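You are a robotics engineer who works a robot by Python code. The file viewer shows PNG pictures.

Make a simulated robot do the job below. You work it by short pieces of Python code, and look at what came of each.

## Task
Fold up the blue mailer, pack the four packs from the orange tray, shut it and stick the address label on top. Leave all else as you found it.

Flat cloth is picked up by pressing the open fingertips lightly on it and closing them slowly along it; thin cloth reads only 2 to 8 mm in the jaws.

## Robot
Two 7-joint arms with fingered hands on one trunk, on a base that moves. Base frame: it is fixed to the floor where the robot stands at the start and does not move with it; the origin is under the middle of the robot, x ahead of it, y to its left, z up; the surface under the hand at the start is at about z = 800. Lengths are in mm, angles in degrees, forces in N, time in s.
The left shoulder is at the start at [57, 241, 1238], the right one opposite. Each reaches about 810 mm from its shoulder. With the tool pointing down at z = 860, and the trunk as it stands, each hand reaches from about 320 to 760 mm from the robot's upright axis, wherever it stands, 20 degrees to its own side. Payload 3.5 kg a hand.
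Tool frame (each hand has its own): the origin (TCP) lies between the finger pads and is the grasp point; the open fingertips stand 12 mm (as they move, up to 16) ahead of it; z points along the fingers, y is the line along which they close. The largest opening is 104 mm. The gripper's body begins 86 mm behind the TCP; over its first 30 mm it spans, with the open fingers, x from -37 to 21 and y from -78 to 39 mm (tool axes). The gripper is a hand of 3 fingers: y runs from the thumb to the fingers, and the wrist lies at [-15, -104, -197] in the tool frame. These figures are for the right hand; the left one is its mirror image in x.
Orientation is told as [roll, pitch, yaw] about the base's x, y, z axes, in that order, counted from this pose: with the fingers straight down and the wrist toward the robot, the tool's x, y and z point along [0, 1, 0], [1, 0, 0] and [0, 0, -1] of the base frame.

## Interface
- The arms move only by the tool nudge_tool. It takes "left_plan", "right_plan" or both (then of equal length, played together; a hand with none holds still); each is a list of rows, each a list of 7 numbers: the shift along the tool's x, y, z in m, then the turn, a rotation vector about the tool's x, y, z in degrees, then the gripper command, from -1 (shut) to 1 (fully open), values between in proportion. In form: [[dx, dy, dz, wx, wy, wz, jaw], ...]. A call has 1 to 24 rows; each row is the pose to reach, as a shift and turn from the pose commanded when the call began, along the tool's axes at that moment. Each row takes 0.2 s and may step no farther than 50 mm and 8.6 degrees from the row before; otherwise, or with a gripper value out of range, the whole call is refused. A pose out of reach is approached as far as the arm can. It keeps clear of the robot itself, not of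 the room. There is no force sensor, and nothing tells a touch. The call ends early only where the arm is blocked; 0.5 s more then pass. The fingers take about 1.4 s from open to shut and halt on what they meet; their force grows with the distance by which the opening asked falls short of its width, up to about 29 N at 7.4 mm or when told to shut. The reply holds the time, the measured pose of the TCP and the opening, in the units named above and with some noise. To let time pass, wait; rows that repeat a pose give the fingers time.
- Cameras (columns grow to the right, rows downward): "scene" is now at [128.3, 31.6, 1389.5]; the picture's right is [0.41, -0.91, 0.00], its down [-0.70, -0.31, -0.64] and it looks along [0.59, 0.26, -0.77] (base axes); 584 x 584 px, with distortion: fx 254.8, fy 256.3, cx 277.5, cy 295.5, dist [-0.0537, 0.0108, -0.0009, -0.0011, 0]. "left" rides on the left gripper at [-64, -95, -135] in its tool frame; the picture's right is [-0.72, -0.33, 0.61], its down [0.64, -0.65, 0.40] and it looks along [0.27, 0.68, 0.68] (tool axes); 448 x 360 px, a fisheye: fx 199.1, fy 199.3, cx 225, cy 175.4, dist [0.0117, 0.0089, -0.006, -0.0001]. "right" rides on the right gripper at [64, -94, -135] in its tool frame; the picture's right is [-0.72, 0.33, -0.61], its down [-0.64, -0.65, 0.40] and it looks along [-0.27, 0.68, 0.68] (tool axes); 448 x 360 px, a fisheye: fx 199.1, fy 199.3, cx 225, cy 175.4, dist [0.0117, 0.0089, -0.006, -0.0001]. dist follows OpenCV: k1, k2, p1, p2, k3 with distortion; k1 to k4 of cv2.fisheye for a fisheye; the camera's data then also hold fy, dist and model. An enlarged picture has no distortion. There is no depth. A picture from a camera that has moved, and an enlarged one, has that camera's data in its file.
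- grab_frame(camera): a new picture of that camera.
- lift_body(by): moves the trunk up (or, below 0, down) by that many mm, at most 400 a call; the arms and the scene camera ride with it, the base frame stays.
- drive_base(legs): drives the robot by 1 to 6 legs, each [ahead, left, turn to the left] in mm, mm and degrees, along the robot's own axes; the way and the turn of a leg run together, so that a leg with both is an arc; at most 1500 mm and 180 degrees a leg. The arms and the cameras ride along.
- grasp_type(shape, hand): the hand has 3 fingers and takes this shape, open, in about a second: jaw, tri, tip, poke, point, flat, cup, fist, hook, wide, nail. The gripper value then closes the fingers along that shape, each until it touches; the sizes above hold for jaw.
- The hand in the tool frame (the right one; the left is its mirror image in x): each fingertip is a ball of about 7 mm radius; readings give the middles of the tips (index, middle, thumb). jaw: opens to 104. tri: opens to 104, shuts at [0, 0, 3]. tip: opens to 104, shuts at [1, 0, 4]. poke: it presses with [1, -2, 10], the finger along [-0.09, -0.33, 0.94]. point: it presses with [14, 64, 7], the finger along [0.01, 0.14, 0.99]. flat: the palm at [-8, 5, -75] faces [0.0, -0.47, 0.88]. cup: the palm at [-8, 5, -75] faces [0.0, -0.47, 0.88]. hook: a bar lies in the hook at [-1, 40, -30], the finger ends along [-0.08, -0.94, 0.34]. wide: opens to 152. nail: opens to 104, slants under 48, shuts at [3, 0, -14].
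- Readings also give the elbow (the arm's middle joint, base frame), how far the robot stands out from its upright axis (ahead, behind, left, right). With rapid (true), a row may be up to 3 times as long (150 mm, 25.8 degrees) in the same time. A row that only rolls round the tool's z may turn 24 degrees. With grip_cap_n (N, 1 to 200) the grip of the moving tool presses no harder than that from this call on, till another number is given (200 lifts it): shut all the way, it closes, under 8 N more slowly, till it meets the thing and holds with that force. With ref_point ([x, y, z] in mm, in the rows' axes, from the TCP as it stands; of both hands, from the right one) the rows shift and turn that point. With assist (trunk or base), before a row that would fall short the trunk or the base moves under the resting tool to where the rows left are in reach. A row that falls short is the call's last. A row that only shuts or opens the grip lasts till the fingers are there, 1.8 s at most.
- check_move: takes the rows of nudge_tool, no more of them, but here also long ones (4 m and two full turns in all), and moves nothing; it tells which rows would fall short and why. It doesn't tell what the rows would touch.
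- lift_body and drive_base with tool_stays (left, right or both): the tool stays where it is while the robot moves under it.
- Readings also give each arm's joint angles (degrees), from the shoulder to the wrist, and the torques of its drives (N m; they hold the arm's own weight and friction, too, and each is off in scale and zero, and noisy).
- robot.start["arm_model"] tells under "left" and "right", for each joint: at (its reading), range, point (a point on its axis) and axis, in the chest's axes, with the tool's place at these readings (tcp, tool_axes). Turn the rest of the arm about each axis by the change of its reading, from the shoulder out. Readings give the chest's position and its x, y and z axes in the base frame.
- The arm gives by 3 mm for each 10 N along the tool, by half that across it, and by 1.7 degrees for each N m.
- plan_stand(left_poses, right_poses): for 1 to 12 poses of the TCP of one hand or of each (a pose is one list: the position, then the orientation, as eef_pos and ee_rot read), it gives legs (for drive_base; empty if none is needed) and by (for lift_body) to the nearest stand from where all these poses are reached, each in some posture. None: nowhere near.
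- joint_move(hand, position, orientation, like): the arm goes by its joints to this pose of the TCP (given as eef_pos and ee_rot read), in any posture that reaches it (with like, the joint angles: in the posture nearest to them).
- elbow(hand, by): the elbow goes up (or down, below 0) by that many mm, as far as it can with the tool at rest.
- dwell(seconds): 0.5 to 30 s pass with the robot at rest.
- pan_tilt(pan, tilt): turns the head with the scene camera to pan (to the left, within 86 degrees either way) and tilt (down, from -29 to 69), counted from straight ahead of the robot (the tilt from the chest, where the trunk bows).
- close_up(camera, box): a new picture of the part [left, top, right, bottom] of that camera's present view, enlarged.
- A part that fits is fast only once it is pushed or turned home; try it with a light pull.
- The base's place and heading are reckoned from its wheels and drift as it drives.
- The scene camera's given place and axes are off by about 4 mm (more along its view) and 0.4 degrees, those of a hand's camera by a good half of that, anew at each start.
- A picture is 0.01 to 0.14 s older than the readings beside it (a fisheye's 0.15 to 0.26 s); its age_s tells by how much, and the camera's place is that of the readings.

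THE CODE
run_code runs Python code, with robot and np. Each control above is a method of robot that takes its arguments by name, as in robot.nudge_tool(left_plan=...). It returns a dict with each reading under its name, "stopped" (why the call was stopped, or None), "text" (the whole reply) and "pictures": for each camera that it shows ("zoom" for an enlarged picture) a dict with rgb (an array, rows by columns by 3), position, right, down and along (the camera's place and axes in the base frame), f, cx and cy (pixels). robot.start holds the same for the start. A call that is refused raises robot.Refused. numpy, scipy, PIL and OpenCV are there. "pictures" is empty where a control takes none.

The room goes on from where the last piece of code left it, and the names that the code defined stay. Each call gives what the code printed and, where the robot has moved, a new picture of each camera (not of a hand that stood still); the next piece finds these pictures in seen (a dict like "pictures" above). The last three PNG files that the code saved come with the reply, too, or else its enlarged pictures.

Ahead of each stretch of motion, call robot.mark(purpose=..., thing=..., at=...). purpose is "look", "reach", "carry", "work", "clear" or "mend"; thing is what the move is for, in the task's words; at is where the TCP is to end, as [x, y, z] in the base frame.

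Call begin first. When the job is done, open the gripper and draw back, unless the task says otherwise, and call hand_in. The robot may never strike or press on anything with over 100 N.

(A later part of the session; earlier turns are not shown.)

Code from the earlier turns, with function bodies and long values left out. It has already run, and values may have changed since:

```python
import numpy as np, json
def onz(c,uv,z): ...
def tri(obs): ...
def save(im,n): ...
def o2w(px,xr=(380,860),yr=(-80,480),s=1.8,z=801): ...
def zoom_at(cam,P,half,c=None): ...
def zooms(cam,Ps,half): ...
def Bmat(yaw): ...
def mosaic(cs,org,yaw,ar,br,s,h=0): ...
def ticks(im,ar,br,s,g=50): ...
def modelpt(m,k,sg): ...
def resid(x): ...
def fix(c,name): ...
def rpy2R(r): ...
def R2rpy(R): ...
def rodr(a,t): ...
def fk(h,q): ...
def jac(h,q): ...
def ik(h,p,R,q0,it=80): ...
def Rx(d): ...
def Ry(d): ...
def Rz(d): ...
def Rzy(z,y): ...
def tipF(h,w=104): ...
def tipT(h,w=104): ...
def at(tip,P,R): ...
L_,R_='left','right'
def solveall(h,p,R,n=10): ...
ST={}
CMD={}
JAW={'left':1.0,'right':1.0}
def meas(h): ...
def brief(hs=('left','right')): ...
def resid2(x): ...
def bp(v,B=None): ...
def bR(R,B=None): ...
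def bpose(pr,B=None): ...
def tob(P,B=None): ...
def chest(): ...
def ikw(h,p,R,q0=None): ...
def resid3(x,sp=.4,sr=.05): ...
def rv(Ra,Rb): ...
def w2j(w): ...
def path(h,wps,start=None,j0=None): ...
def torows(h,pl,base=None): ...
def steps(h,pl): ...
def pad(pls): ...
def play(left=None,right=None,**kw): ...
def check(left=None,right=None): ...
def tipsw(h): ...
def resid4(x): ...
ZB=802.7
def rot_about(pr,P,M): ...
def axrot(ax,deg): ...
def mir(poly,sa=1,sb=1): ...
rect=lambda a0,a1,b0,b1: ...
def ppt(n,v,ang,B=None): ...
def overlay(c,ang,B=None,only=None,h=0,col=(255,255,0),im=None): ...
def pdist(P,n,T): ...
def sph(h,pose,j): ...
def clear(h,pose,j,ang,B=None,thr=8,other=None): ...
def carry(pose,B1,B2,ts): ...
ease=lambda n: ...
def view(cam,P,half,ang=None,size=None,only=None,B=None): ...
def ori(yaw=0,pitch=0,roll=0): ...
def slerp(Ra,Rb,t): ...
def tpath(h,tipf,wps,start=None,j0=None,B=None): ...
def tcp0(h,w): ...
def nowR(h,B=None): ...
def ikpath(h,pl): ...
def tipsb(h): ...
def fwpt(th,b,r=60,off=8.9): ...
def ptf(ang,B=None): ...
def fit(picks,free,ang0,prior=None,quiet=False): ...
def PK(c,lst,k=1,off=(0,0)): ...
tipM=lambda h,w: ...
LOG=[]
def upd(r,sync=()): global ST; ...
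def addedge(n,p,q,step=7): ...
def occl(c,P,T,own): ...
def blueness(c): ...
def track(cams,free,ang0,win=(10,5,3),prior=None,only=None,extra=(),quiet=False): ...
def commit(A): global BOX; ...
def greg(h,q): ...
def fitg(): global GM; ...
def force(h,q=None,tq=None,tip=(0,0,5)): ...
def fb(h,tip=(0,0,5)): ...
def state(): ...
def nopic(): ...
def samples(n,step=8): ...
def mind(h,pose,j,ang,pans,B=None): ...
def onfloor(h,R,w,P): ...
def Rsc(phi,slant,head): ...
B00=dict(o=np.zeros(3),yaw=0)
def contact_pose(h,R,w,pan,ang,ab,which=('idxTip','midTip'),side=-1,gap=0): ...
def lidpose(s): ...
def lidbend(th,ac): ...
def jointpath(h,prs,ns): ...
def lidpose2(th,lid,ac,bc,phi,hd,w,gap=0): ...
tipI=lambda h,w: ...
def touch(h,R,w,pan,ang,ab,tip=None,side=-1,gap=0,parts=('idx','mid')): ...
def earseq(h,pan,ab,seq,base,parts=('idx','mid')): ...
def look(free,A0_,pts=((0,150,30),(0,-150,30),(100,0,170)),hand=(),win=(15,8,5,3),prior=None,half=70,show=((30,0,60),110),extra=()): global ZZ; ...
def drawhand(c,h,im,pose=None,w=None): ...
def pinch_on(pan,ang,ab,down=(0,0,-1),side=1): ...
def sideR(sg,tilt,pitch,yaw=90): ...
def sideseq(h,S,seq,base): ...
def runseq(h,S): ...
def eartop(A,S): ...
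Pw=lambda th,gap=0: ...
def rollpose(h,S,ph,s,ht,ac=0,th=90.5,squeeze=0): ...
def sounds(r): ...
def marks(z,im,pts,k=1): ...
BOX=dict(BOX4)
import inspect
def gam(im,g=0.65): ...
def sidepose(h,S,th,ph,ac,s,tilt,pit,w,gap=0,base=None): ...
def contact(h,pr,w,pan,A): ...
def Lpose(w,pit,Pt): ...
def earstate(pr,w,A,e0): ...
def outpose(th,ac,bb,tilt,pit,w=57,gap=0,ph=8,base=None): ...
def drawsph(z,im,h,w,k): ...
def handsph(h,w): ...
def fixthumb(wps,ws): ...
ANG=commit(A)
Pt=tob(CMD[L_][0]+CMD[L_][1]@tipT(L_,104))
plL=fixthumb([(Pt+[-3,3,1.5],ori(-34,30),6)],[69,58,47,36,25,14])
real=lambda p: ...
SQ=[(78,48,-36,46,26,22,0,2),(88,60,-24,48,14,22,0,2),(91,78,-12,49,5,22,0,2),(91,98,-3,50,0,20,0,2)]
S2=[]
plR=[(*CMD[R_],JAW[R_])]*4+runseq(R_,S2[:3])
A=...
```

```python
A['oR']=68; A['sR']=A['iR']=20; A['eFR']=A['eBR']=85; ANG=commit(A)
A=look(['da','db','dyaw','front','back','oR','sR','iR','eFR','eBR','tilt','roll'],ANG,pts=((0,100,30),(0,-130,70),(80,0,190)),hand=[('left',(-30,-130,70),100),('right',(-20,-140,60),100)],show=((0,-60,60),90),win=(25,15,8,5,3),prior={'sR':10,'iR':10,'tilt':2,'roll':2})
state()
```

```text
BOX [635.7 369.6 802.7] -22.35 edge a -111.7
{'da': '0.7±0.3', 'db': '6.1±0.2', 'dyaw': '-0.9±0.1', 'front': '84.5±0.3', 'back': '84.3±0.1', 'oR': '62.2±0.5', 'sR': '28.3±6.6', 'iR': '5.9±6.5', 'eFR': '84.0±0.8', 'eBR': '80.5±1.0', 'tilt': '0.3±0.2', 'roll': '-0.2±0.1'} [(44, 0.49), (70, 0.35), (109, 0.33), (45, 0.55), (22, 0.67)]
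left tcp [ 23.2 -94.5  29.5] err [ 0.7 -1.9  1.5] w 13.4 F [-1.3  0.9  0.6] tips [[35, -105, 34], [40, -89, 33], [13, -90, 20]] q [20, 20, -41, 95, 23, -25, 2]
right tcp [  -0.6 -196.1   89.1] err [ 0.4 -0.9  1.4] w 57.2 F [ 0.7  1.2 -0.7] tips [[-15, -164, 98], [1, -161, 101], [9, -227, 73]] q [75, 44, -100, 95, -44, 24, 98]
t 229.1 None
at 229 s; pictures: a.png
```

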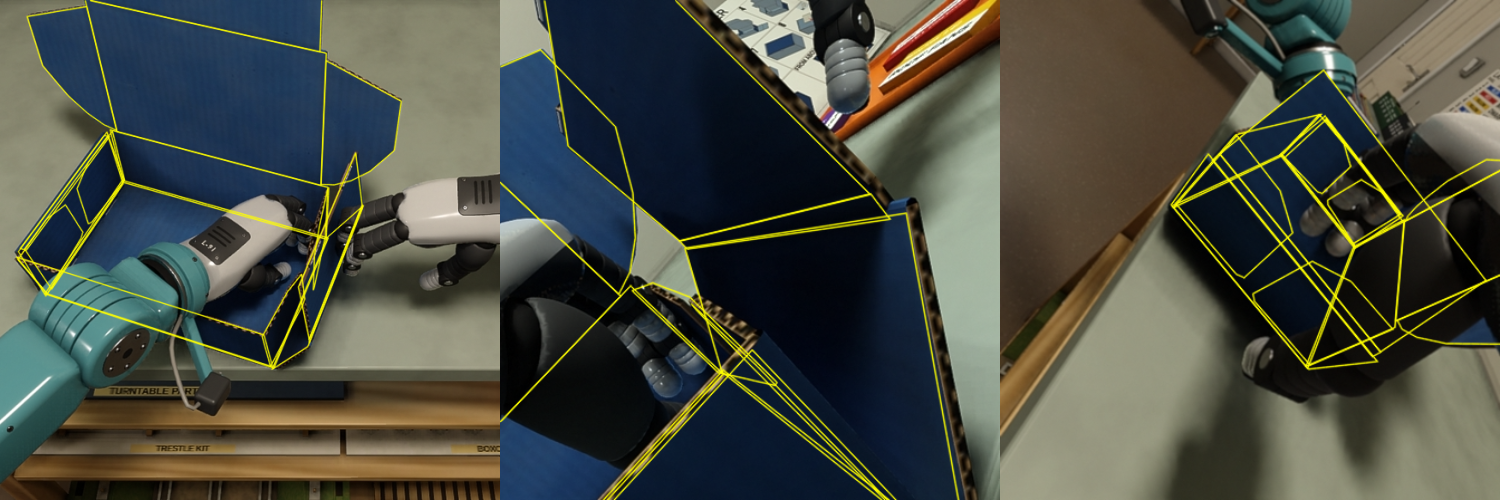

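```python
A.pop('tilt'); A.pop('roll'); A['iR']=A['sR']=(A['sR']+A['iR'])/2; ANG=commit(A); state()
print(clear(L_,meas(L_),JAW[L_],ANG,None,12),R2rpy(nowR(L_)).round())
def block(R,w,a,h,gap=0):
    S=[s for s in handsph(L_,w) if s[0][:3] in('idx','mid')]; C=np.array([R@s[1] for s in S]); r=np.array([s[2] for s in S]); T=ptf(ANG,B00); b=-70.
    for k in range(60):
        p=np.array([a,b,h])-R@tipF(L_,w); g=min((pdist(C+p,pn,T)-r).min() for pn in('eBR','eFR'))-gap; b-=g*.8
        if abs(g)<.05: break
    return p,R
Ra=nowR(L_); Pn=tob(CMD[L_][0]+CMD[L_][1]@tipF(L_,14)); print(Pn); Rb=ori(-52,8)
g0=min(float(c.split()[-1]) for c in clear(L_,CMD[L_],JAW[L_],ANG,None,30) if c[:3]=='eBR'); print(g0)
plL=[]
for i in range(1,8):
    t=i/7; w=14+90*t; R=slerp(Ra,Rb,t); p,R=block(R,w,Pn[0]+(19-Pn[0])*t,Pn[2]+(32-Pn[2])*t,min(g0,3)*(1-t)); plL.append((*bpose((p,R)),w2j(w)))
    print(round(w),(p+R@tipF(L_,w)).round(),(p+R@tipT(L_,w)).round(),clear(L_,plL[-1][:2],plL[-1][2],ANG,None,12,(*meas(R_),JAW[R_])))
Pt=tob(plL[-1][0]+plL[-1][1]@tipT(L_,104))
for yaw in (-52,-35,-15,0,6):
    R=ori(yaw,13); pr=(np.array([Pt[0],Pt[1],8])-R@tipT(L_,104),R)
    print(yaw,(pr[0]+R@tipF(L_,104)).round(),[c for c in clear(L_,bpose(pr),1,ANG,None,14) if c[:4] not in('base','tabl')],[np.round(x).tolist() for x in ikw(L_,*bpose(pr))])
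for th,ph in ((85,50),(88,60),(90,70),(91,78),(91,90)):
    pR,A_=sidepose(R_,'R',th,ph,-10,48,5,22,57,0,{**ANG,'eFR':90,'eBR':90})
    print(th,ph,[c for c in clear(L_,bpose(pr),1,A_,None,30,(*bpose(pR),w2j(57))) if c[:2] in('oR','sR','iR','ha')])
nopic()
```

```text
BOX [638.7 375.  802.7] -23.22 edge a -114.3
left tcp [  24.  -100.3   29.5] err [ 0.7 -1.9  1.5] w 13.4 F [-1.3  0.9  0.6] tips [[36, -111, 34], [41, -95, 33], [13, -96, 20]] q [20, 20, -41, 95, 23, -25, 2]
right tcp [   1.8 -202.2   89.1] err [ 0.5 -0.9  1.4] w 57.2 F [ 0.7  1.3 -0.7] tips [[-13, -171, 98], [3, -167, 101], [11, -233, 73]] q [75, 44, -100, 95, -44, 24, 98]
t 229.1 None
['eBR:idx 2'] [  0. -30. -20.]
[  37.14621813 -100.70398949   31.95096189]
4.0
27 [  35. -102.   32.] [ -1. -89.  15.] ['base:thTip 7', 'front:th 11', 'eBR:idx 3', 'table:thTip 10']
40 [  32. -104.   32.] [-13. -81.  11.] ['base:thTip 4', 'eBR:idx 2', 'table:thTip 6']
53 [  29. -105.   32.] [-24. -72.  10.] ['base:thTip 2', 'eBR:idx 2', 'table:thTip 5']
65 [  27. -108.   32.] [-35. -63.   9.] ['base:thTip 2', 'eBR:idx 1', 'oR:idxTip 11', 'table:thTip 4']
78 [  24. -112.   32.] [-43. -52.  11.] ['base:thTip 3', 'eBR:idxTip 1', 'oR:idxTip 8', 'table:thTip 6']
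91 [  22. -114.   32.] [-50. -39.  13.] ['base:thTip 6', 'eBR:idxTip 0', 'oR:idxTip 7', 'table:thTip 8']
104 [  19. -115.   32.] [-55. -24.  17.] ['base:thTip 9', 'eFR:idx 11', 'eBR:idxTip 0', 'oR:idxTip 6']
-52 [  18. -114.   33.] ['front:th 11', 'eFR:idx 11', 'eBR:idxTip 2', 'oR:idxTip 8'] [[47.0, 35.0, -64.0, 87.0, 83.0, -40.0, -42.0], 0.0, 57.0]
-35 [ 41. -88.  33.] ['front:th 10'] [[40.0, 35.0, -57.0, 94.0, 56.0, -38.0, -12.0], 0.0, 50.0]
-15 [ 57. -52.  33.] ['front:th 8', 'back:mid 11'] [[26.0, 26.0, -41.0, 99.0, 26.0, -48.0, 9.0], 0.0, 45.0]
0 [ 60. -22.  33.] ['front:th 7', 'back:mid 10'] [[20.0, 19.0, -34.0, 102.0, 8.0, -54.0, 21.0], 0.0, 42.0]
6 [ 60. -10.  33.] ['front:th 6', 'back:idxTip 11'] [[19.0, 17.0, -33.0, 102.0, 1.0, -57.0, 26.0], 0.0, 40.0]
85 50 ['iR:palm 25']
88 60 ['iR:palm 13', 'hand:palm 23']
90 70 ['iR:th 9', 'hand:palm 12']
91 78 ['iR:th 5', 'hand:palm 7']
91 90 ['iR:th 5', 'hand:palm 4']
at 229 s; pictures: n.png
```

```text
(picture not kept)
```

```python
Rb=ori(-54,9); plL=[]
for i in range(1,8):
    t=i/7; w=14+90*t; R=slerp(Ra,Rb,t); p,R=block(R,w,Pn[0]+(16.5-Pn[0])*t,Pn[2]+(33-Pn[2])*t+4*np.sin(np.pi*t),min(g0,3)*(1-t)+1.0*t); plL.append((*bpose((p,R)),w2j(w)))
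Pt=tob(plL[-1][0]+plL[-1][1]@tipT(L_,104)); print(Pt)
plL+=tpath(L_,tipT,[([Pt[0],Pt[1],Pt[2]-4],ori(-54,10),104,1),([Pt[0],Pt[1]+1,-3.5],ori(-54,13),104,2)],start=plL[-1][:2],j0=1.0)
robot.mark(purpose="mend",thing="blue mailer, which slid",at=plL[-1][0].tolist())
r=play(plL,None); state(); print(fb(L_,tipT(L_,104)),ST['left_fingertips'])
A=look(['da','db','dyaw','front','back','oR','sR'],ANG,pts=((0,100,30),(0,-130,70),(80,0,190)),hand=[('left',(-30,-130,70),100),('right',(-20,-140,60),100)],show=((0,-60,60),90),win=(20,10,5,3),prior={'sR':10})
```

```text
[-54.45548119 -21.47240416  15.9440484 ]
left tcp [-17.6 -69.3  23.1] err [ 3.  -2.3 11.3] w 95.7 F [  2.7  -0.8 -16.9] tips [[10, -118, 32], [26, -110, 32], [-51, -24, 9]] q [50, 35, -68, 85, 87, -40, -46]
right tcp [   1.6 -202.7   89.6] err [ 0.3 -1.4  1.9] w 56.5 F [-0.3  2.4 -2.3] tips [[-13, -171, 98], [3, -167, 100], [11, -234, 73]] q [75, 44, -100, 95, -43, 24, 98]
t 231.7 None
[  0.4   1.7 -17.7] [[-6.1, 56.6, 2.6], [11.0, 59.2, 3.6], [-0.8, -58.2, 1.7]]
{'da': '8.5±0.2', 'db': '-1.0±0.2', 'dyaw': '0.0±0.1', 'front': '84.4±0.2', 'back': '84.3±0.1', 'oR': '64.8±0.4', 'sR': '12.5±0.8'} [(42, 0.51), (77, 0.35), (98, 0.34), (56, 0.58), (21, 0.34)]
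at 232 s; pictures: scene, left, a.png
```

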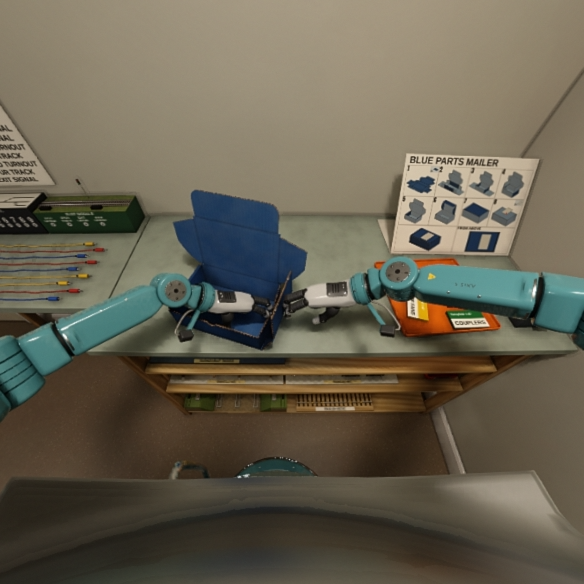

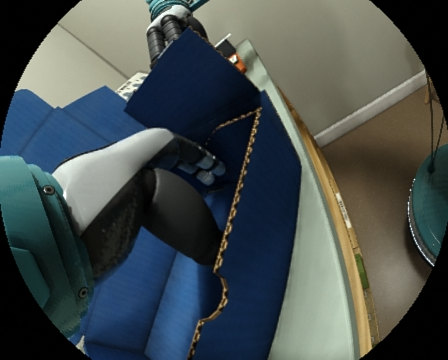

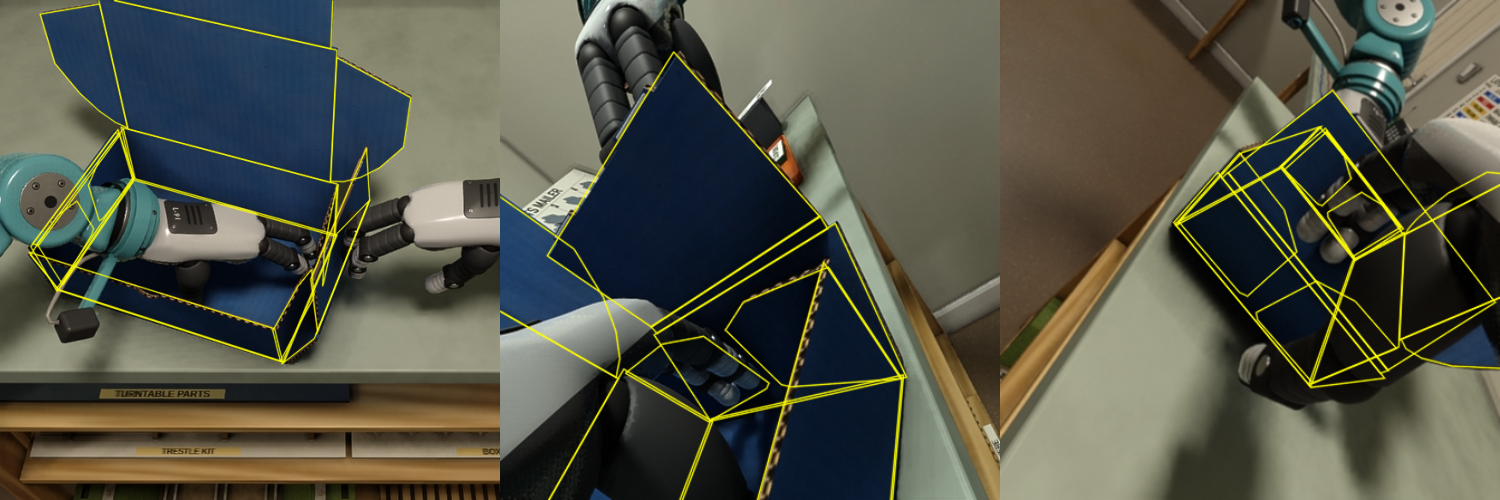

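```python
A['iR']=A['sR']=(A['sR']+A['iR'])/2; ANG=commit(A)
Pt=tob(CMD[L_][0]+CMD[L_][1]@tipT(L_,104)); Pm=tob(tipsw(L_)[2]); print(Pt,Pm)
plL=tpath(L_,tipT,[(Pt+[0,0,0],ori(-40,9),104,2),(Pt+[0,1,0],ori(6,7),104,6)])
real=lambda p:p+bR(np.eye(3))@(Pm-Pt)
for i,(p,R,j) in enumerate(plL): print(i,[c for c in clear(L_,(real(p),R),j,ANG,None,12) if c[:4] not in('base','tabl')],end='')
print(); Lh=(real(plL[-1][0]),plL[-1][1],1.0)
SQ=[(76,42,-18,44,18,22,0,3),(86,55,-14,48,10,22,0,2),(90,66,-8,49,4,22,0,2)]
S2=[]
for th,ph,ac,s,tilt,pit,gap,n in SQ:
    pr,A_=sidepose(R_,'R',th,ph,ac,s,tilt,pit,57,gap,{**ANG,'eFR':90,'eBR':90}); S2.append((pr,57,n,A_))
    print(th,ph,(pr[0]+pr[1]@tipF(R_,57)).round(),(pr[0]+pr[1]@tipT(R_,57)).round(),contact(R_,pr,57,'iR',A_),clear(R_,bpose(pr),w2j(57),A_,None,20,Lh),[c for c in clear(L_,Lh[:2],Lh[2],A_,None,25) if c[:2] in('oR','sR','iR')])
plR=[(*CMD[R_],JAW[R_])]*4+runseq(R_,S2)
check(plL,plR); print(R2rpy(nowR(R_))); nopic()
```

```text
BOX [646.1 370.7 802.7] -23.21 edge a -122.0
[-62.97631385 -19.44580117  -3.5       ] [-59.96267761 -22.91640493   9.23524778]
0 ['front:th 8', 'eBR:idxTip 8', 'oR:idxTip 12']1 ['front:th 8']2 ['front:th 8']3 ['front:th 8']4 ['front:th 8']5 ['front:th 8', 'back:mid 10']6 ['front:th 8', 'back:mid 9']7 ['front:th 8', 'back:mid 11']
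76 42 [ -18. -125.  122.] [ -13. -192.   97.] ('idxTip', [-26.0, -244.0, -10.0]) ['iR:idxTip -0'] ['iR:cam 21']
86 55 [-14. -91. 118.] [ -12. -158.   93.] ('idxTip', [-22.0, -249.0, -10.0]) ['iR:idxTip 0'] ['iR:palm 22']
90 66 [ -8. -75. 108.] [  -9. -142.   83.] ('idxTip', [-16.0, -251.0, -10.0]) ['oR:thTip 15', 'sR:thTip 15', 'iR:idxTip -0', 'hand:idx 17'] ['iR:palm 12']
left steps [8.1 7.7] 11
right steps [18.3  6.4] 11
every row is in reach
left fingertips at the last pose, as now bent (base frame): [[689.0, 338.0, 813.0], [697.0, 353.0, 812.0], [583.0, 377.0, 800.0]]
right fingertips at the last pose, as now bent (base frame): [[602.0, 307.0, 910.0], [618.0, 301.0, 912.0], [583.0, 243.0, 885.0]]
[ -5.39044419 -21.91193838 106.18888391]
at 232 s; pictures: scene, n.png
```

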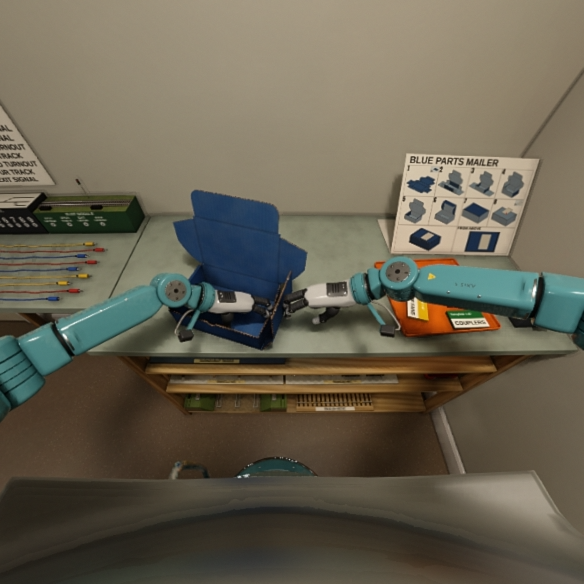

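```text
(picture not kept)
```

```python
robot.mark(purpose="work",thing="right side wall of the blue mailer",at=bp([0,-113,30]).tolist())
r=play(plL,plR); state(); print(fb(L_,tipT(L_,104)),ST['left_fingertips'])
A=look(['da','db','dyaw','front','back','oR','sR','iR'],{**ANG,'oR':91,'sR':32,'iR':32,'eFR':91,'eBR':91},pts=((0,100,30),(0,-110,70),(80,0,190)),hand=[('left',(0,-100,70),70),('right',(0,-110,60),90)],show=((0,-90,60),60),win=(15,10,6,3),prior={'sR':8,'iR':8})
```

```text
left tcp [ -2.8 -13.7  13.5] err [ 1.7 -1.4  7.8] w 99.9 F [  1.7  -0.2 -12.8] tips [[54, -14, 17], [55, 3, 16], [-61, -19, 6]] q [34, 27, -51, 97, 12, -60, 41]
right tcp [  -9.3 -110.   100.4] err [ 0.5 -0.8  2.4] w 56.5 F [ 1.7  2.1 -3.8] tips [[-16, -76, 111], [1, -75, 111], [-8, -142, 84]] q [91, 26, -121, 96, -34, -4, 114]
t 234.6 None
[ -1.9  -0.3 -12.7] [[-6.1, 56.6, 2.6], [11.0, 59.2, 3.6], [0.4, -59.1, 1.1]]
{'da': '-1.2±0.3', 'db': '-0.2±0.3', 'dyaw': '0.1±0.1', 'front': '84.5±0.3', 'back': '84.3±0.1', 'oR': '89.9±0.5', 'sR': '38.6±8.0', 'iR': '27.4±10.7'} [(41, 0.54), (41, 0.42), (83, 0.36), (5, 0.9), (34, 0.98)]
at 235 s; pictures: scene, right, left, a.png
```

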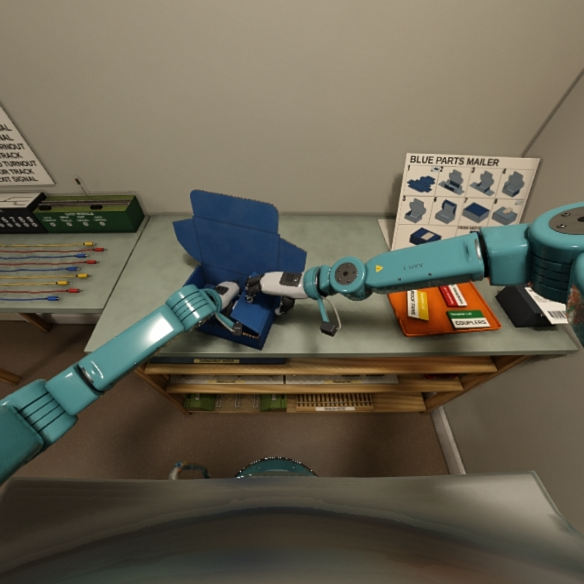

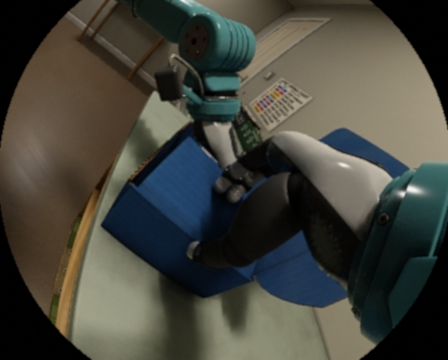

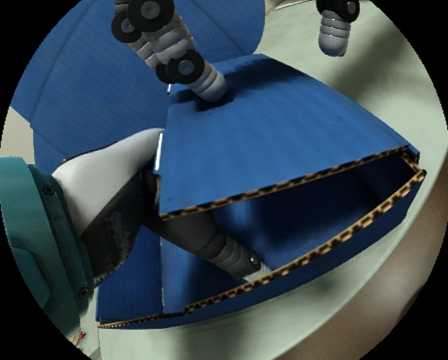

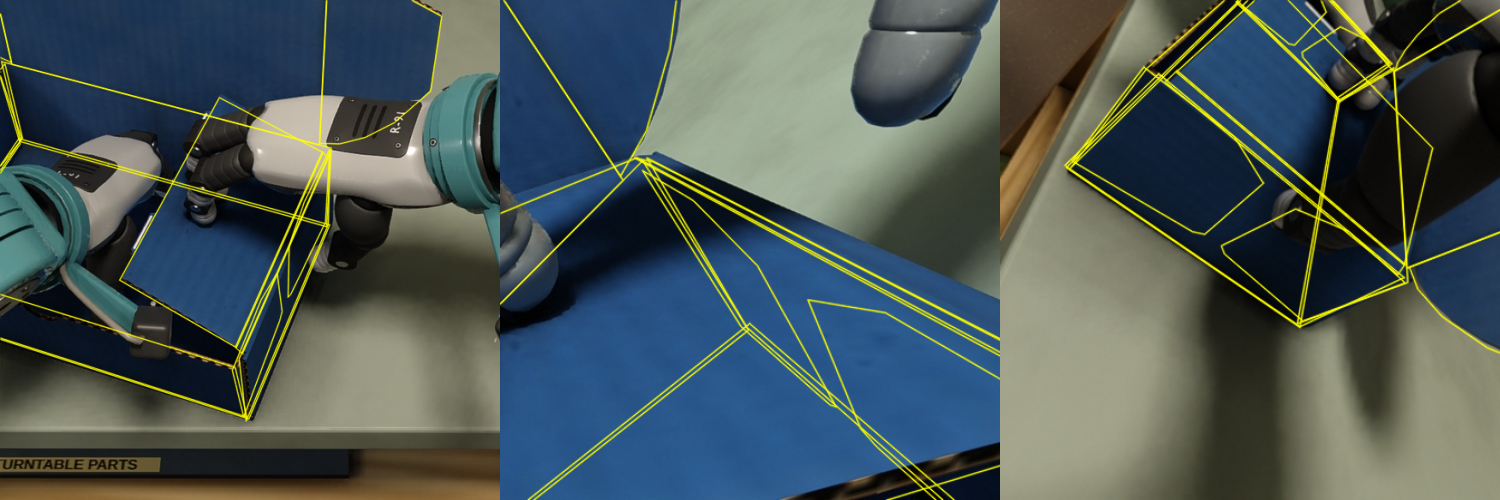

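```python
A['iR']=A['sR']=(A['sR']+A['iR'])/2; ANG=commit(A)
RS=[rollpose(R_,'R',ph,s,ht,-3) for ph,s,ht in ((92,48,60),(108,48,55),(124,49,51),(138,50,48),(150,50,45))]
for p,R,w,F,pit in RS: print(p.round(),F.round(),round(w),round(pit),[np.round(x).tolist() for x in ikw(R_,*bpose((p,R)))])
BF=dict(o=np.array([634.7,246.5,ZB]),yaw=-4.2)
AF={'front':84.5,'back':84.5,'lid':0,'tuck':0,'dL':3,'dR':0,**{k:90 for k in('oL','sL','iL','oR','sR','iR','eFL','eBL','eFR','eBR')}}
def couple(h,e,w=48,tilt=15,pit=22,r=112,d=44,base=AF,gapT=0,gapF=0):
    """thumb behind the dust flap at angle e, fingers on the lid's inner face; solves the hand's yaw"""
    sg=1 if h==L_ else -1; pan='dL' if h==L_ else 'dR'; A={**base,pan:e}; T=ptf(A,B00)
    S=[s for s in handsph(h,w) if s[0][:3] in('idx','mid')]; C=np.array([s[1] for s in S]); rr=np.array([s[2] for s in S]); lo,hi=-10.,-150.
    for k in range(18):
        y=(lo+hi)/2; R=Ry(-tilt)@ori(sg*y,pit); p,R=touch(h,R,w,pan,A,(151.5+r,sg*(109.8+d)),gap=gapT,parts=('th',))
        M,t=T['lid']; g=(((C@R.T+p-t)@M[:,2])-rr).min()-gapF
        if g<0: lo=y
        else: hi=y
    return (p,R),A,y
for h in (L_,R_):
    q=[64,31,-76,73,101,-64,-72]
    for e in (0,30,60,90,115,133):
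        pr,A_,y=couple(h,e); q,er,m=ikw(h,*bpose(pr,BF),q) if 'B' in inspect.signature(bpose).parameters else ikw(h,bp(pr[0],BF),bR(pr[1],BF),q)
        print(h,e,round(y),(pr[0]+pr[1]@tipT(h,48)).round(),(pr[0]+pr[1]@tipF(h,48)).round(),clear(h,(bp(pr[0],BF),bR(pr[1],BF)),w2j(48),A_,BF,8),q.round().astype(int).tolist(),round(er),round(m))
nopic()
```

```text
BOX [644.9 371.1 802.7] -23.12 edge a -120.8
[ -4. -98.  75.] [ -3. -66.  85.] 53 22 [[85.0, 24.0, -116.0, 87.0, -17.0, 2.0, 96.0], 0.0, 31.0]
[ -4. -97.  65.] [ -3. -65.  71.] 50 14 [[94.0, 16.0, -128.0, 85.0, -6.0, 1.0, 96.0], 0.0, 19.0]
[ -4. -98.  56.] [ -3. -68.  56.] 46 5 [[101.0, 6.0, -140.0, 82.0, -2.0, 3.0, 106.0], 0.0, 7.0]
[  -4. -101.   49.] [ -3. -73.  44.] 40 -4 [[105.0, -3.0, -147.0, 77.0, -14.0, 9.0, 127.0], 0.0, 0.0]
[  -4. -104.   43.] [ -3. -81.  36.] 33 -10 [[104.0, -5.0, -145.0, 72.0, -36.0, 17.0, 150.0], 0.0, 2.0]
left 0 -111 [104. 153. 184.] [ 80.  98. 201.] ['lid:midTip -0', 'tuck:mid 7', 'dL:th 0'] [88, 5, -48, 2, 101, -97, -122] 19 0
left 30 -86 [ 80. 152. 187.] [ 80.  94. 209.] ['lid:midTip -0', 'tuck:mid 3', 'dL:th 0'] [146, -23, -72, 2, 78, -107, -167] 617 0
left 60 -64 [ 61. 139. 188.] [ 82.  87. 217.] ['lid:midTip -0', 'tuck:midTip 1', 'dL:thTip 0'] [170, -23, -68, 2, 82, -100, -172] 862 0
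left 90 -50 [ 51. 118. 189.] [ 83.  75. 221.] ['lid:midTip 0', 'tuck:midTip -0', 'dL:thTip -0'] [170, -23, -68, 2, 82, -96, -172] 878 0
left 115 -51 [ 51.  99. 189.] [ 83.  55. 221.] ['lid:midTip 0', 'tuck:midTip -0', 'dL:thTip 0'] [170, -23, -67, 2, 84, -93, -172] 884 0
left 133 -59 [ 56.  86. 189.] [ 82.  37. 219.] ['lid:midTip 0', 'tuck:midTip 0', 'dL:thTip -0'] [170, -23, -66, 2, 84, -96, -172] 871 0
right 0 -111 [ 104. -153.  184.] [ 80. -98. 201.] ['lid:midTip -0', 'tuck:mid 7', 'dR:th 0'] [87, 5, -47, 3, 100, -97, -121] 16 1
right 30 -86 [  80. -152.  187.] [ 80. -94. 209.] ['lid:midTip -0', 'tuck:mid 3', 'dR:th -0'] [170, -23, -75, 2, 73, -105, -172] 855 0
right 60 -64 [  61. -139.  188.] [ 82. -87. 217.] ['lid:midTip -0', 'tuck:midTip 1', 'dR:thTip -0'] [170, -23, -68, 2, 80, -109, -172] 833 0
right 90 -50 [  51. -118.  189.] [ 83. -75. 221.] ['lid:midTip 0', 'tuck:midTip -0', 'dR:thTip -0'] [170, -23, -66, 2, 82, -104, -172] 851 0
right 115 -51 [ 51. -99. 189.] [ 83. -55. 221.] ['lid:midTip 0', 'tuck:midTip -0', 'dR:thTip 0'] [170, -23, -64, 2, 83, -97, -172] 870 0
right 133 -59 [ 56. -86. 189.] [ 82. -37. 219.] ['lid:midTip 0', 'tuck:midTip 0', 'dR:thTip 0'] [170, -23, -60, 2, 86, -95, -172] 871 0
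at 235 s; pictures: n.png
```

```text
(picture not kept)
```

```python
pr78,A78=sidepose(R_,'R',91,78,-5,49,2,22,57,0,{**ANG})
plR=tpath(R_,tcp0,[(pr78[0],pr78[1],57,2)]+[(p,R,w,n) for (p,R,w,F,pit),n in zip(RS,(2,2,2,2,2))])
ws=[57,57,53.5,53.5,50,50,46,46,43,39.5,36,32.5]; plR=[(p,R,w2j(w)) for (p,R,j),w in zip(plR,ws)]
c0=tob(CMD[L_][0]); Ra=nowR(L_); Rw=ori(-60,18); RwB=Rz(BOX['yaw']).T@Rw; Pw=tob(np.array([545,450,1035.])); print(Pw)
plL=[(*CMD[L_],1.0)]+tpath(L_,tcp0,[(c0+[2,10,22],Ra,104,1),(c0+[2,42,52],slerp(Ra,RwB,.08),92,2),([-40,45,150],slerp(Ra,RwB,.55),62,3),(Pw,RwB,48,4)])
phs=[72,78,85,92,100,108,116,124,131,138,144,150]
for i,(p,R,j) in enumerate(plL): print(i,clear(L_,(p,R),j,{**ANG,'sR':phs[i]/2,'iR':phs[i]/2},None,10,plR[i]),end='')
print(); check(plL,plR); nopic()
```

```text
[-122.91413111   33.35166016  232.3       ]
0 ['base:thTip -7', 'front:th 5', 'table:thTip -8']1 ['front:th 9']2 []3 []4 []5 []6 []7 []8 []9 []10 []
left steps [37.6  6.9] 12
right steps [7.  4.5] 12
every row is in reach
left fingertips at the last pose, as now bent (base frame): [[568.0, 398.0, 1051.0], [584.0, 405.0, 1050.0], [517.0, 498.0, 1016.0]]
right fingertips at the last pose, as now bent (base frame): [[609.0, 311.0, 836.0], [625.0, 304.0, 836.0], [587.0, 243.0, 850.0]]
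at 235 s; pictures: scene, n.png
```

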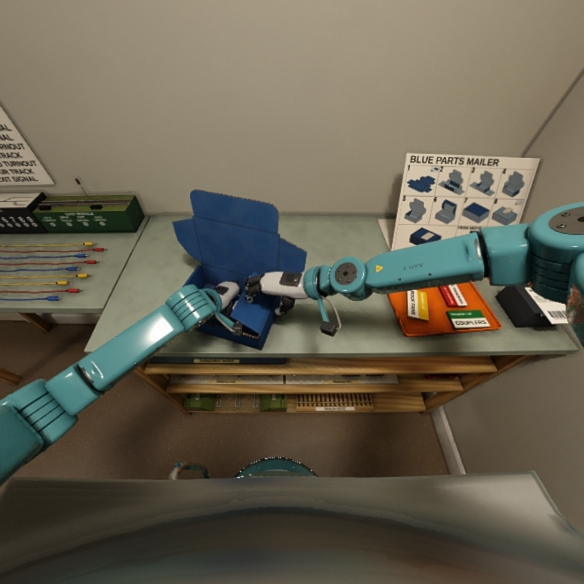

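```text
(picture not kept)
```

```python
r=play(plL,plR); sounds(r); state(); print(ST['right_fingertips'])
A=look(['da','db','dyaw','front','back','oR','sR','iR'],{**ANG,'oR':90,'sR':82,'iR':66},pts=((0,100,30),(0,-100,50),(80,0,190)),hand=[('left',(0,-90,40),60),('right',(0,-120,40),90)],show=((0,-90,50),55),win=(15,10,6,3),prior={'sR':8,'iR':8,'oR':3})
```

```text
TEXT: ["left joints allow a turn about the tool's z of: [190.0, -50.0]", "right joints allow a turn about the tool's z of: [0.0, -40.0]"]
left tcp [-120.8   31.3  233.1] err [ 2.2 -2.   0.8] w 47.9 F [ 0.4  0.5 -0.2] tips [[-100, 9, 239], [-89, 22, 239], [-145, 49, 221]] q [43, 72, -40, 128, 87, -43, -12]
right tcp [  -2.7 -104.    43.9] err [ 1.5 -0.1  0.6] w 37.0 F [ 2.  -1.3 -2. ] tips [[-8, -81, 37], [9, -80, 36], [-3, -124, 46]] q [104, -6, -146, 72, -32, 17, 147]
t 237.6 None
[[5.6, 23.4, 2.3], [-11.4, 24.9, 3.4], [0.4, -20.4, 2.1]]
{'da': '0.2±0.3', 'db': '3.7±0.4', 'dyaw': '0.3±0.1', 'front': '85.8±0.3', 'back': '84.7±0.1', 'oR': '89.2±0.6', 'sR': '87.3±7.3', 'iR': '62.9±7.7'} [(70, 0.48), (34, 0.38), (75, 0.6), (31, 0.5), (19, 1.58)]
at 238 s; pictures: scene, right, left, a.png
```

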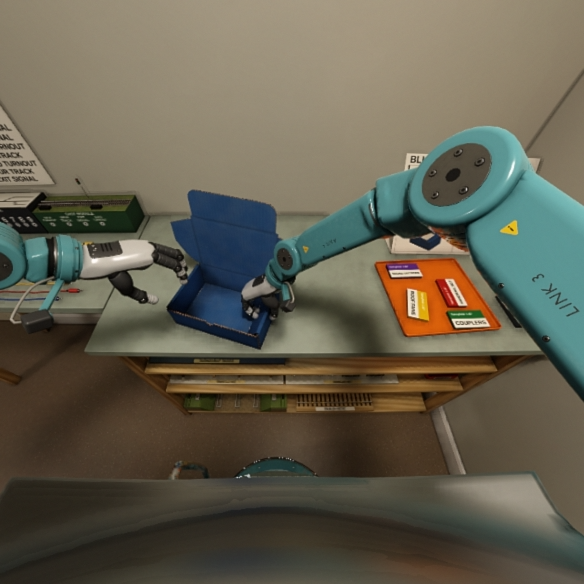

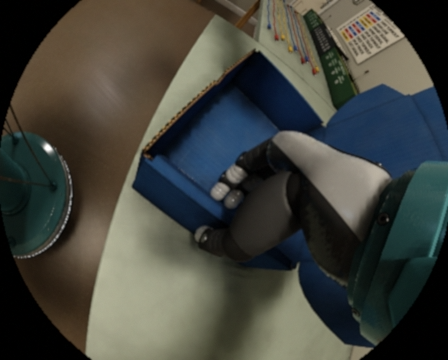

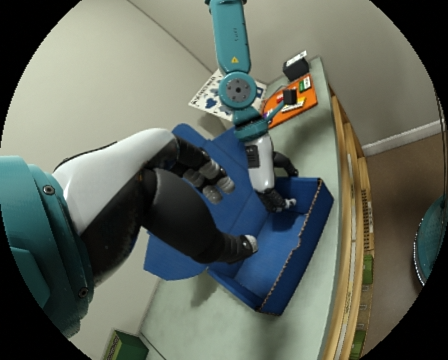

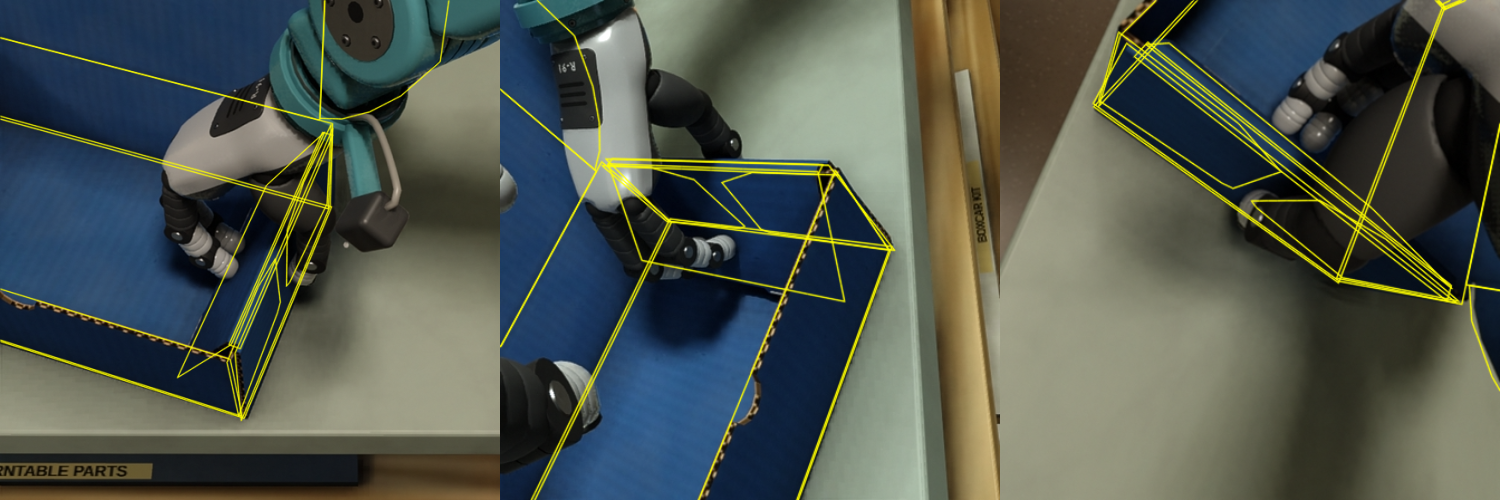

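```python
ANG=commit(A); Pt=tob(CMD[R_][0]+CMD[R_][1]@tipT(R_,32.5)); print(Pt,[tob(t).round(1) for t in tipsw(R_)])
plR=tpath(R_,tipT,[([Pt[0],-128.5,Pt[2]-6],sideR(-1,0,-3),8,4)])
plR+=[(*plR[-1][:2],-1.0)]
check(None,plR)
r=play(None,plR); sounds(r); state(); print(ST['right_fingertips'])
ANG={**ANG,'oR':90,'sR':90,'iR':90}
A=track([view('scene',bp(p),70)[0] for p in ((0,100,30),(0,-100,30),(80,0,190))],['da','db','dyaw','front','back','lid'],ANG); ANG=commit(A)
ptsR=[(sa*a_,-b_,0) for sa in(1,-1) for a_ in(25,56) for b_ in(111.8,116.2)]
z1,a=view('scene',bp([-5,-110,20]),30,None,700); z2,b=view('left',bp([0,-112,15]),42,None,700)
save(np.hstack([marks(z1,a,ptsR,700/584),marks(z2,b,ptsR,700/448)]),'b.png')
```

```text
BOX [646.6 374.4 802.7] -22.82 edge a -122.2
[  -5.14850101 -131.2656969    45.64647321] [array([ -8.9, -85. ,  37.5]), array([  8.1, -83.9,  36. ]), array([  -4.1, -128.1,   45.5])]
right steps [2.5 1.9] 5
every row is in reach
right fingertips at the last pose, as now bent (base frame): [[601.0, 291.0, 840.0], [617.0, 287.0, 840.0], [589.0, 248.0, 844.0]]
TEXT: ["right joints allow a turn about the tool's z of: [0.0, -50.0]"]
left tcp [-120.7   28.3  233.1] err [ 2.2 -2.   0.8] w 47.9 F [ 0.7  0.2 -0.3] tips [[-100, 5, 239], [-89, 19, 239], [-145, 46, 221]] q [43, 72, -40, 128, 87, -43, -12]
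right tcp [  -4.3 -116.7   42.6] err [0.9 0.3 1.6] w 22.8 F [ 2.3  0.1 -1.6] tips [[-10, -99, 39], [7, -99, 39], [-4, -129, 41]] q [103, 2, -143, 80, -34, 8, 142]
t 239.5 None
[[6.1, 17.4, 3.2], [-11.2, 17.8, 3.0], [-0.5, -12.6, 2.2]]
{'da': '-0.0±0.6', 'db': '-2.1±0.3', 'dyaw': '0.7±0.1', 'front': '84.7±0.5', 'back': '82.5±0.8', 'lid': '3.2±0.9'} [(70, 0.57), (37, 0.43), (82, 0.47)]
BOX [645.7 372.4 802.7] -22.11 edge a -121.4
at 240 s; pictures: scene, right, b.png
```

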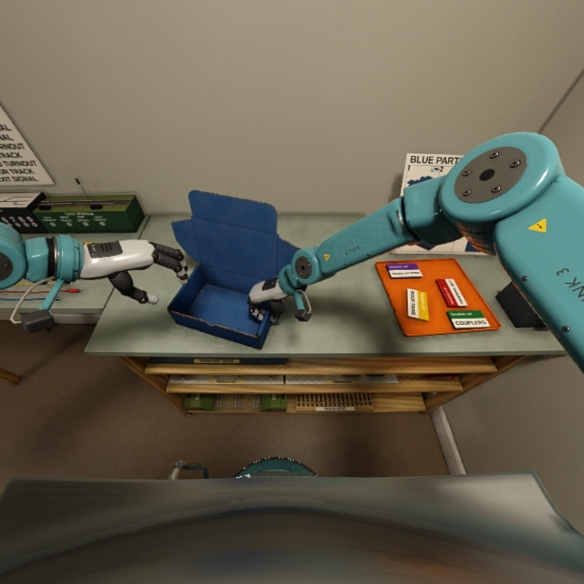

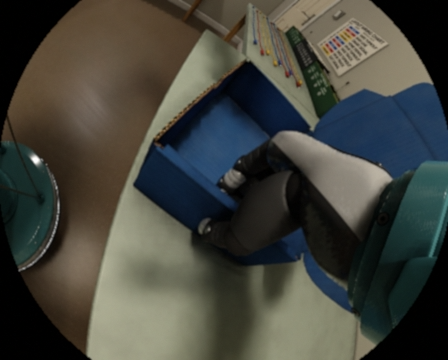

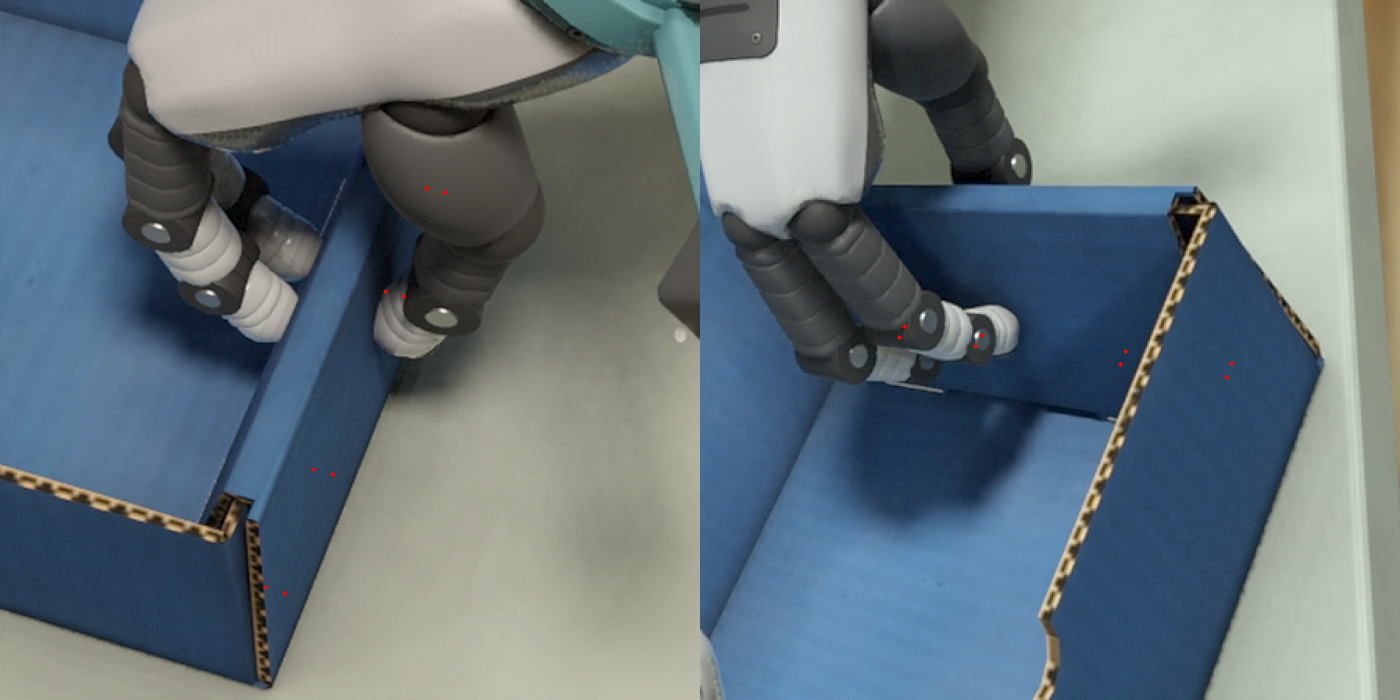

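```python
r=upd(robot.dwell(seconds=0.5)); state(); print(ST['right_fingertips'])
for l in LOG:
    if 140<l['t']<152: print(l['t'],l['left_grip_width'],l['left_fingertips'],l['left_eef_pos'],l['left_ee_rot'])
z1,a=view('scene',bp([-50,-105,30]),22,None,700); z2,b=view('left',bp([0,-100,5]),30,None,700); z3,c=view('left',bp([-68,-116,68]),16,None,700)
save(np.hstack([marks(z1,a,ptsR,700/584),marks(z2,b,ptsR,700/448),gam(c)]),'b.png')
```

```text
left tcp [-120.2   32.   233. ] err [ 2.3 -2.   0.7] w 47.9 F [ 0.6  0.3 -0.2] tips [[-100, 9, 239], [-89, 22, 239], [-144, 50, 221]] q [43, 72, -40, 128, 87, -43, -12]
right tcp [  -5.5 -114.3   42.7] err [1.  0.4 1.7] w 20.5 F [ 2.3 -0.2 -2.1] tips [[-12, -98, 39], [6, -97, 39], [-6, -126, 42]] q [103, 2, -143, 80, -34, 8, 142]
t 240.1 None
[[6.7, 16.1, 3.1], [-10.8, 17.6, 3.1], [0.3, -12.0, 1.6]]
141.0 34.9 [[-5.4, 22.6, 1.9], [10.8, 25.3, 3.5], [-0.2, -21.0, 1.4]] [568.4, 329.9, 846.5] [0.1, 10.3, -83.6]
143.1 25.0 [[-5.6, 18.4, 3.1], [10.6, 19.0, 3.4], [-0.6, -12.7, 0.9]] [571.9, 333.0, 839.6] [0.3, 4.5, -86.3]
144.0 23.8 [[-5.9, 16.7, 2.9], [10.9, 18.3, 1.6], [-0.6, -12.7, 0.9]] [572.2, 333.8, 839.0] [0.5, 4.3, -86.4]
148.4 13.8 [[-3.2, 11.8, 2.2], [10.8, 12.2, 1.7], [0.6, -6.3, -0.6]] [573.5, 337.6, 841.4] [-0.1, 5.3, -86.5]
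149.4 13.8 [[-3.4, 10.0, 0.8], [10.8, 12.2, 1.7], [0.4, -8.7, -0.1]] [572.6, 336.1, 833.9] [0.0, 5.1, -86.2]
151.5 34.6 [[-6.1, 24.4, 3.7], [11.4, 24.0, 3.4], [0.3, -25.7, 3.3]] [572.9, 335.9, 838.8] [0.0, 5.4, -86.2]
at 241 s; pictures: scene, right
```

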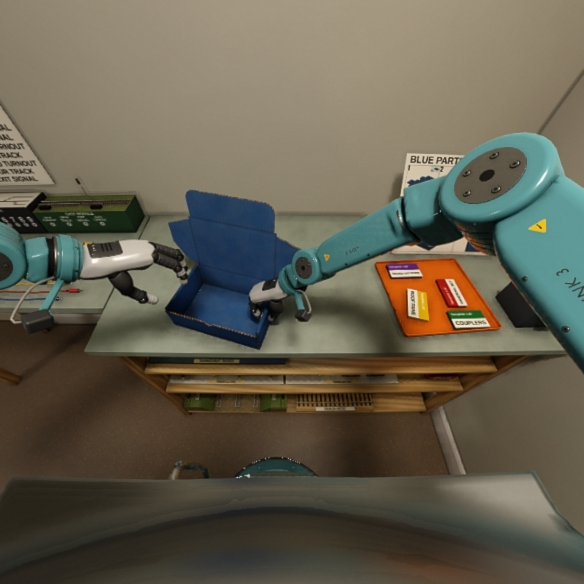

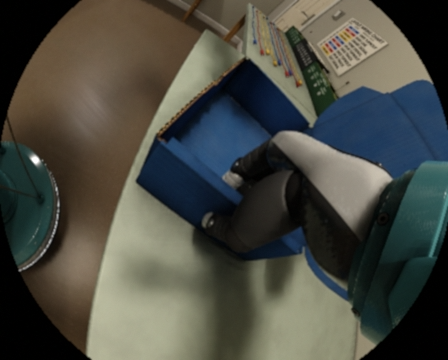

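```python
A=track([view('scene',bp(p),70)[0] for p in ((0,100,30),(0,-100,30),(80,0,190))],['da','db','dyaw','front','back','lid','roll'],ANG,win=(20,10,5,3),prior={'roll':3}); ro=A.pop('roll'); ANG=commit(A)
z1,a=view('scene',bp([-20,-105,30]),28,None,600); z2,b=view('left',bp([0,-100,5]),32,None,600); z3,c=view('left',bp([-68,-116,68]),16,None,500)
save(np.hstack([marks(z1,a,ptsR,600/584),marks(z2,b,ptsR,600/448)]),'b.png'); save(gam(c),'c.png')
```

```text
{'da': '-1.9±0.8', 'db': '4.8±0.4', 'dyaw': '0.5±0.1', 'front': '84.8±0.6', 'back': '82.7±0.9', 'lid': '2.5±1.1', 'roll': '-0.1±0.1'} [(71, 0.5), (35, 0.44), (80, 0.35)]
BOX [645.8 377.6 802.7] -21.62 edge a -121.1
at 241 s; pictures: b.png, c.png
```

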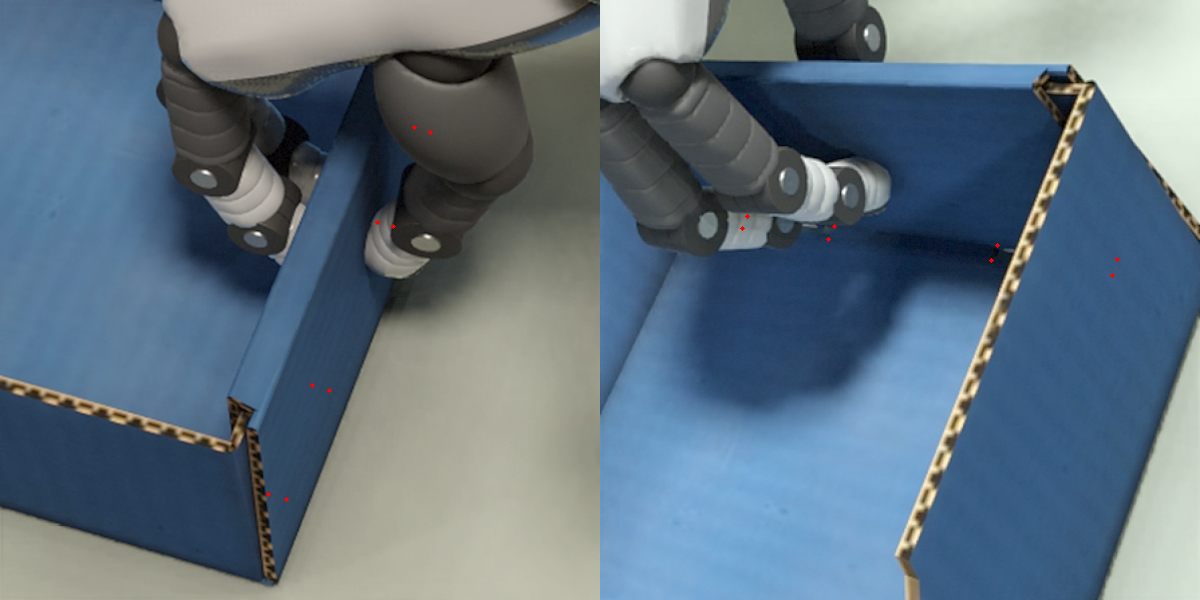

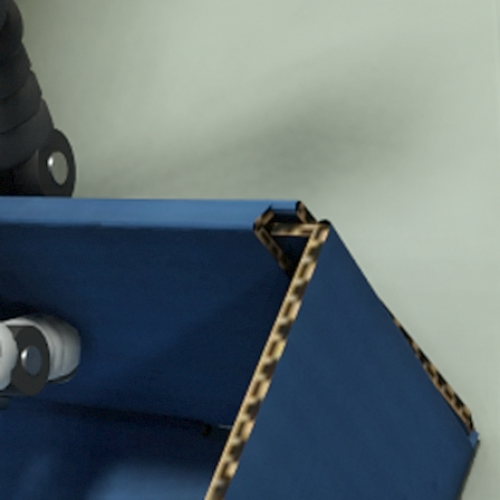

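```python
p,R=CMD[R_]
r=play(None,path(R_,[(p+[0,0,-10],R,-1.0,3)])); sounds(r); state(); print(ST['right_fingertips'])
A=track([view('scene',bp(p),70)[0] for p in ((0,100,30),(0,-100,30),(80,0,190))],['da','db','dyaw','front','back','lid'],ANG); ANG=commit(A)
z1,a=view('scene',bp([-20,-105,30]),28,None,600); z2,b=view('left',bp([0,-100,5]),32,None,600); z3,c=view('left',bp([-68,-116,68]),16,None,500)
save(np.hstack([marks(z1,a,ptsR,600/584),marks(z2,b,ptsR,600/448)]),'b.png'); save(gam(c),'c.png')
```

```text
TEXT: ["right joints allow a turn about the tool's z of: [0.0, -50.0]"]
left tcp [-119.8   27.5  234.7] err [ 0.5 -2.7  2.4] w 47.9 F [ 0.6  0.2 -0.2] tips [[-100, 4, 241], [-89, 17, 241], [-144, 46, 223]] q [43, 72, -40, 128, 87, -43, -12]
right tcp [  -6.2 -118.9   39.2] err [-0.6  0.6  8.2] w 10.4 F [  6.2   4.7 -21.7] tips [[-11, -109, 35], [5, -107, 37], [-4, -126, 38]] q [102, 2, -143, 79, -34, 8, 142]
t 242.0 None
[[4.5, 9.5, 4.1], [-11.0, 12.6, 1.7], [-2.4, -7.2, 1.1]]
{'da': '-2.1±1.3', 'db': '1.0±0.3', 'dyaw': '3.2±0.1', 'front': '81.2±0.9', 'back': '86.0±1.5', 'lid': '-0.4±1.7'} [(53, 0.38), (30, 0.25), (66, 0.28)]
BOX [644.2 379.3 802.7] -18.44 edge a -119.4
at 242 s; pictures: scene, right, b.png, c.png
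```

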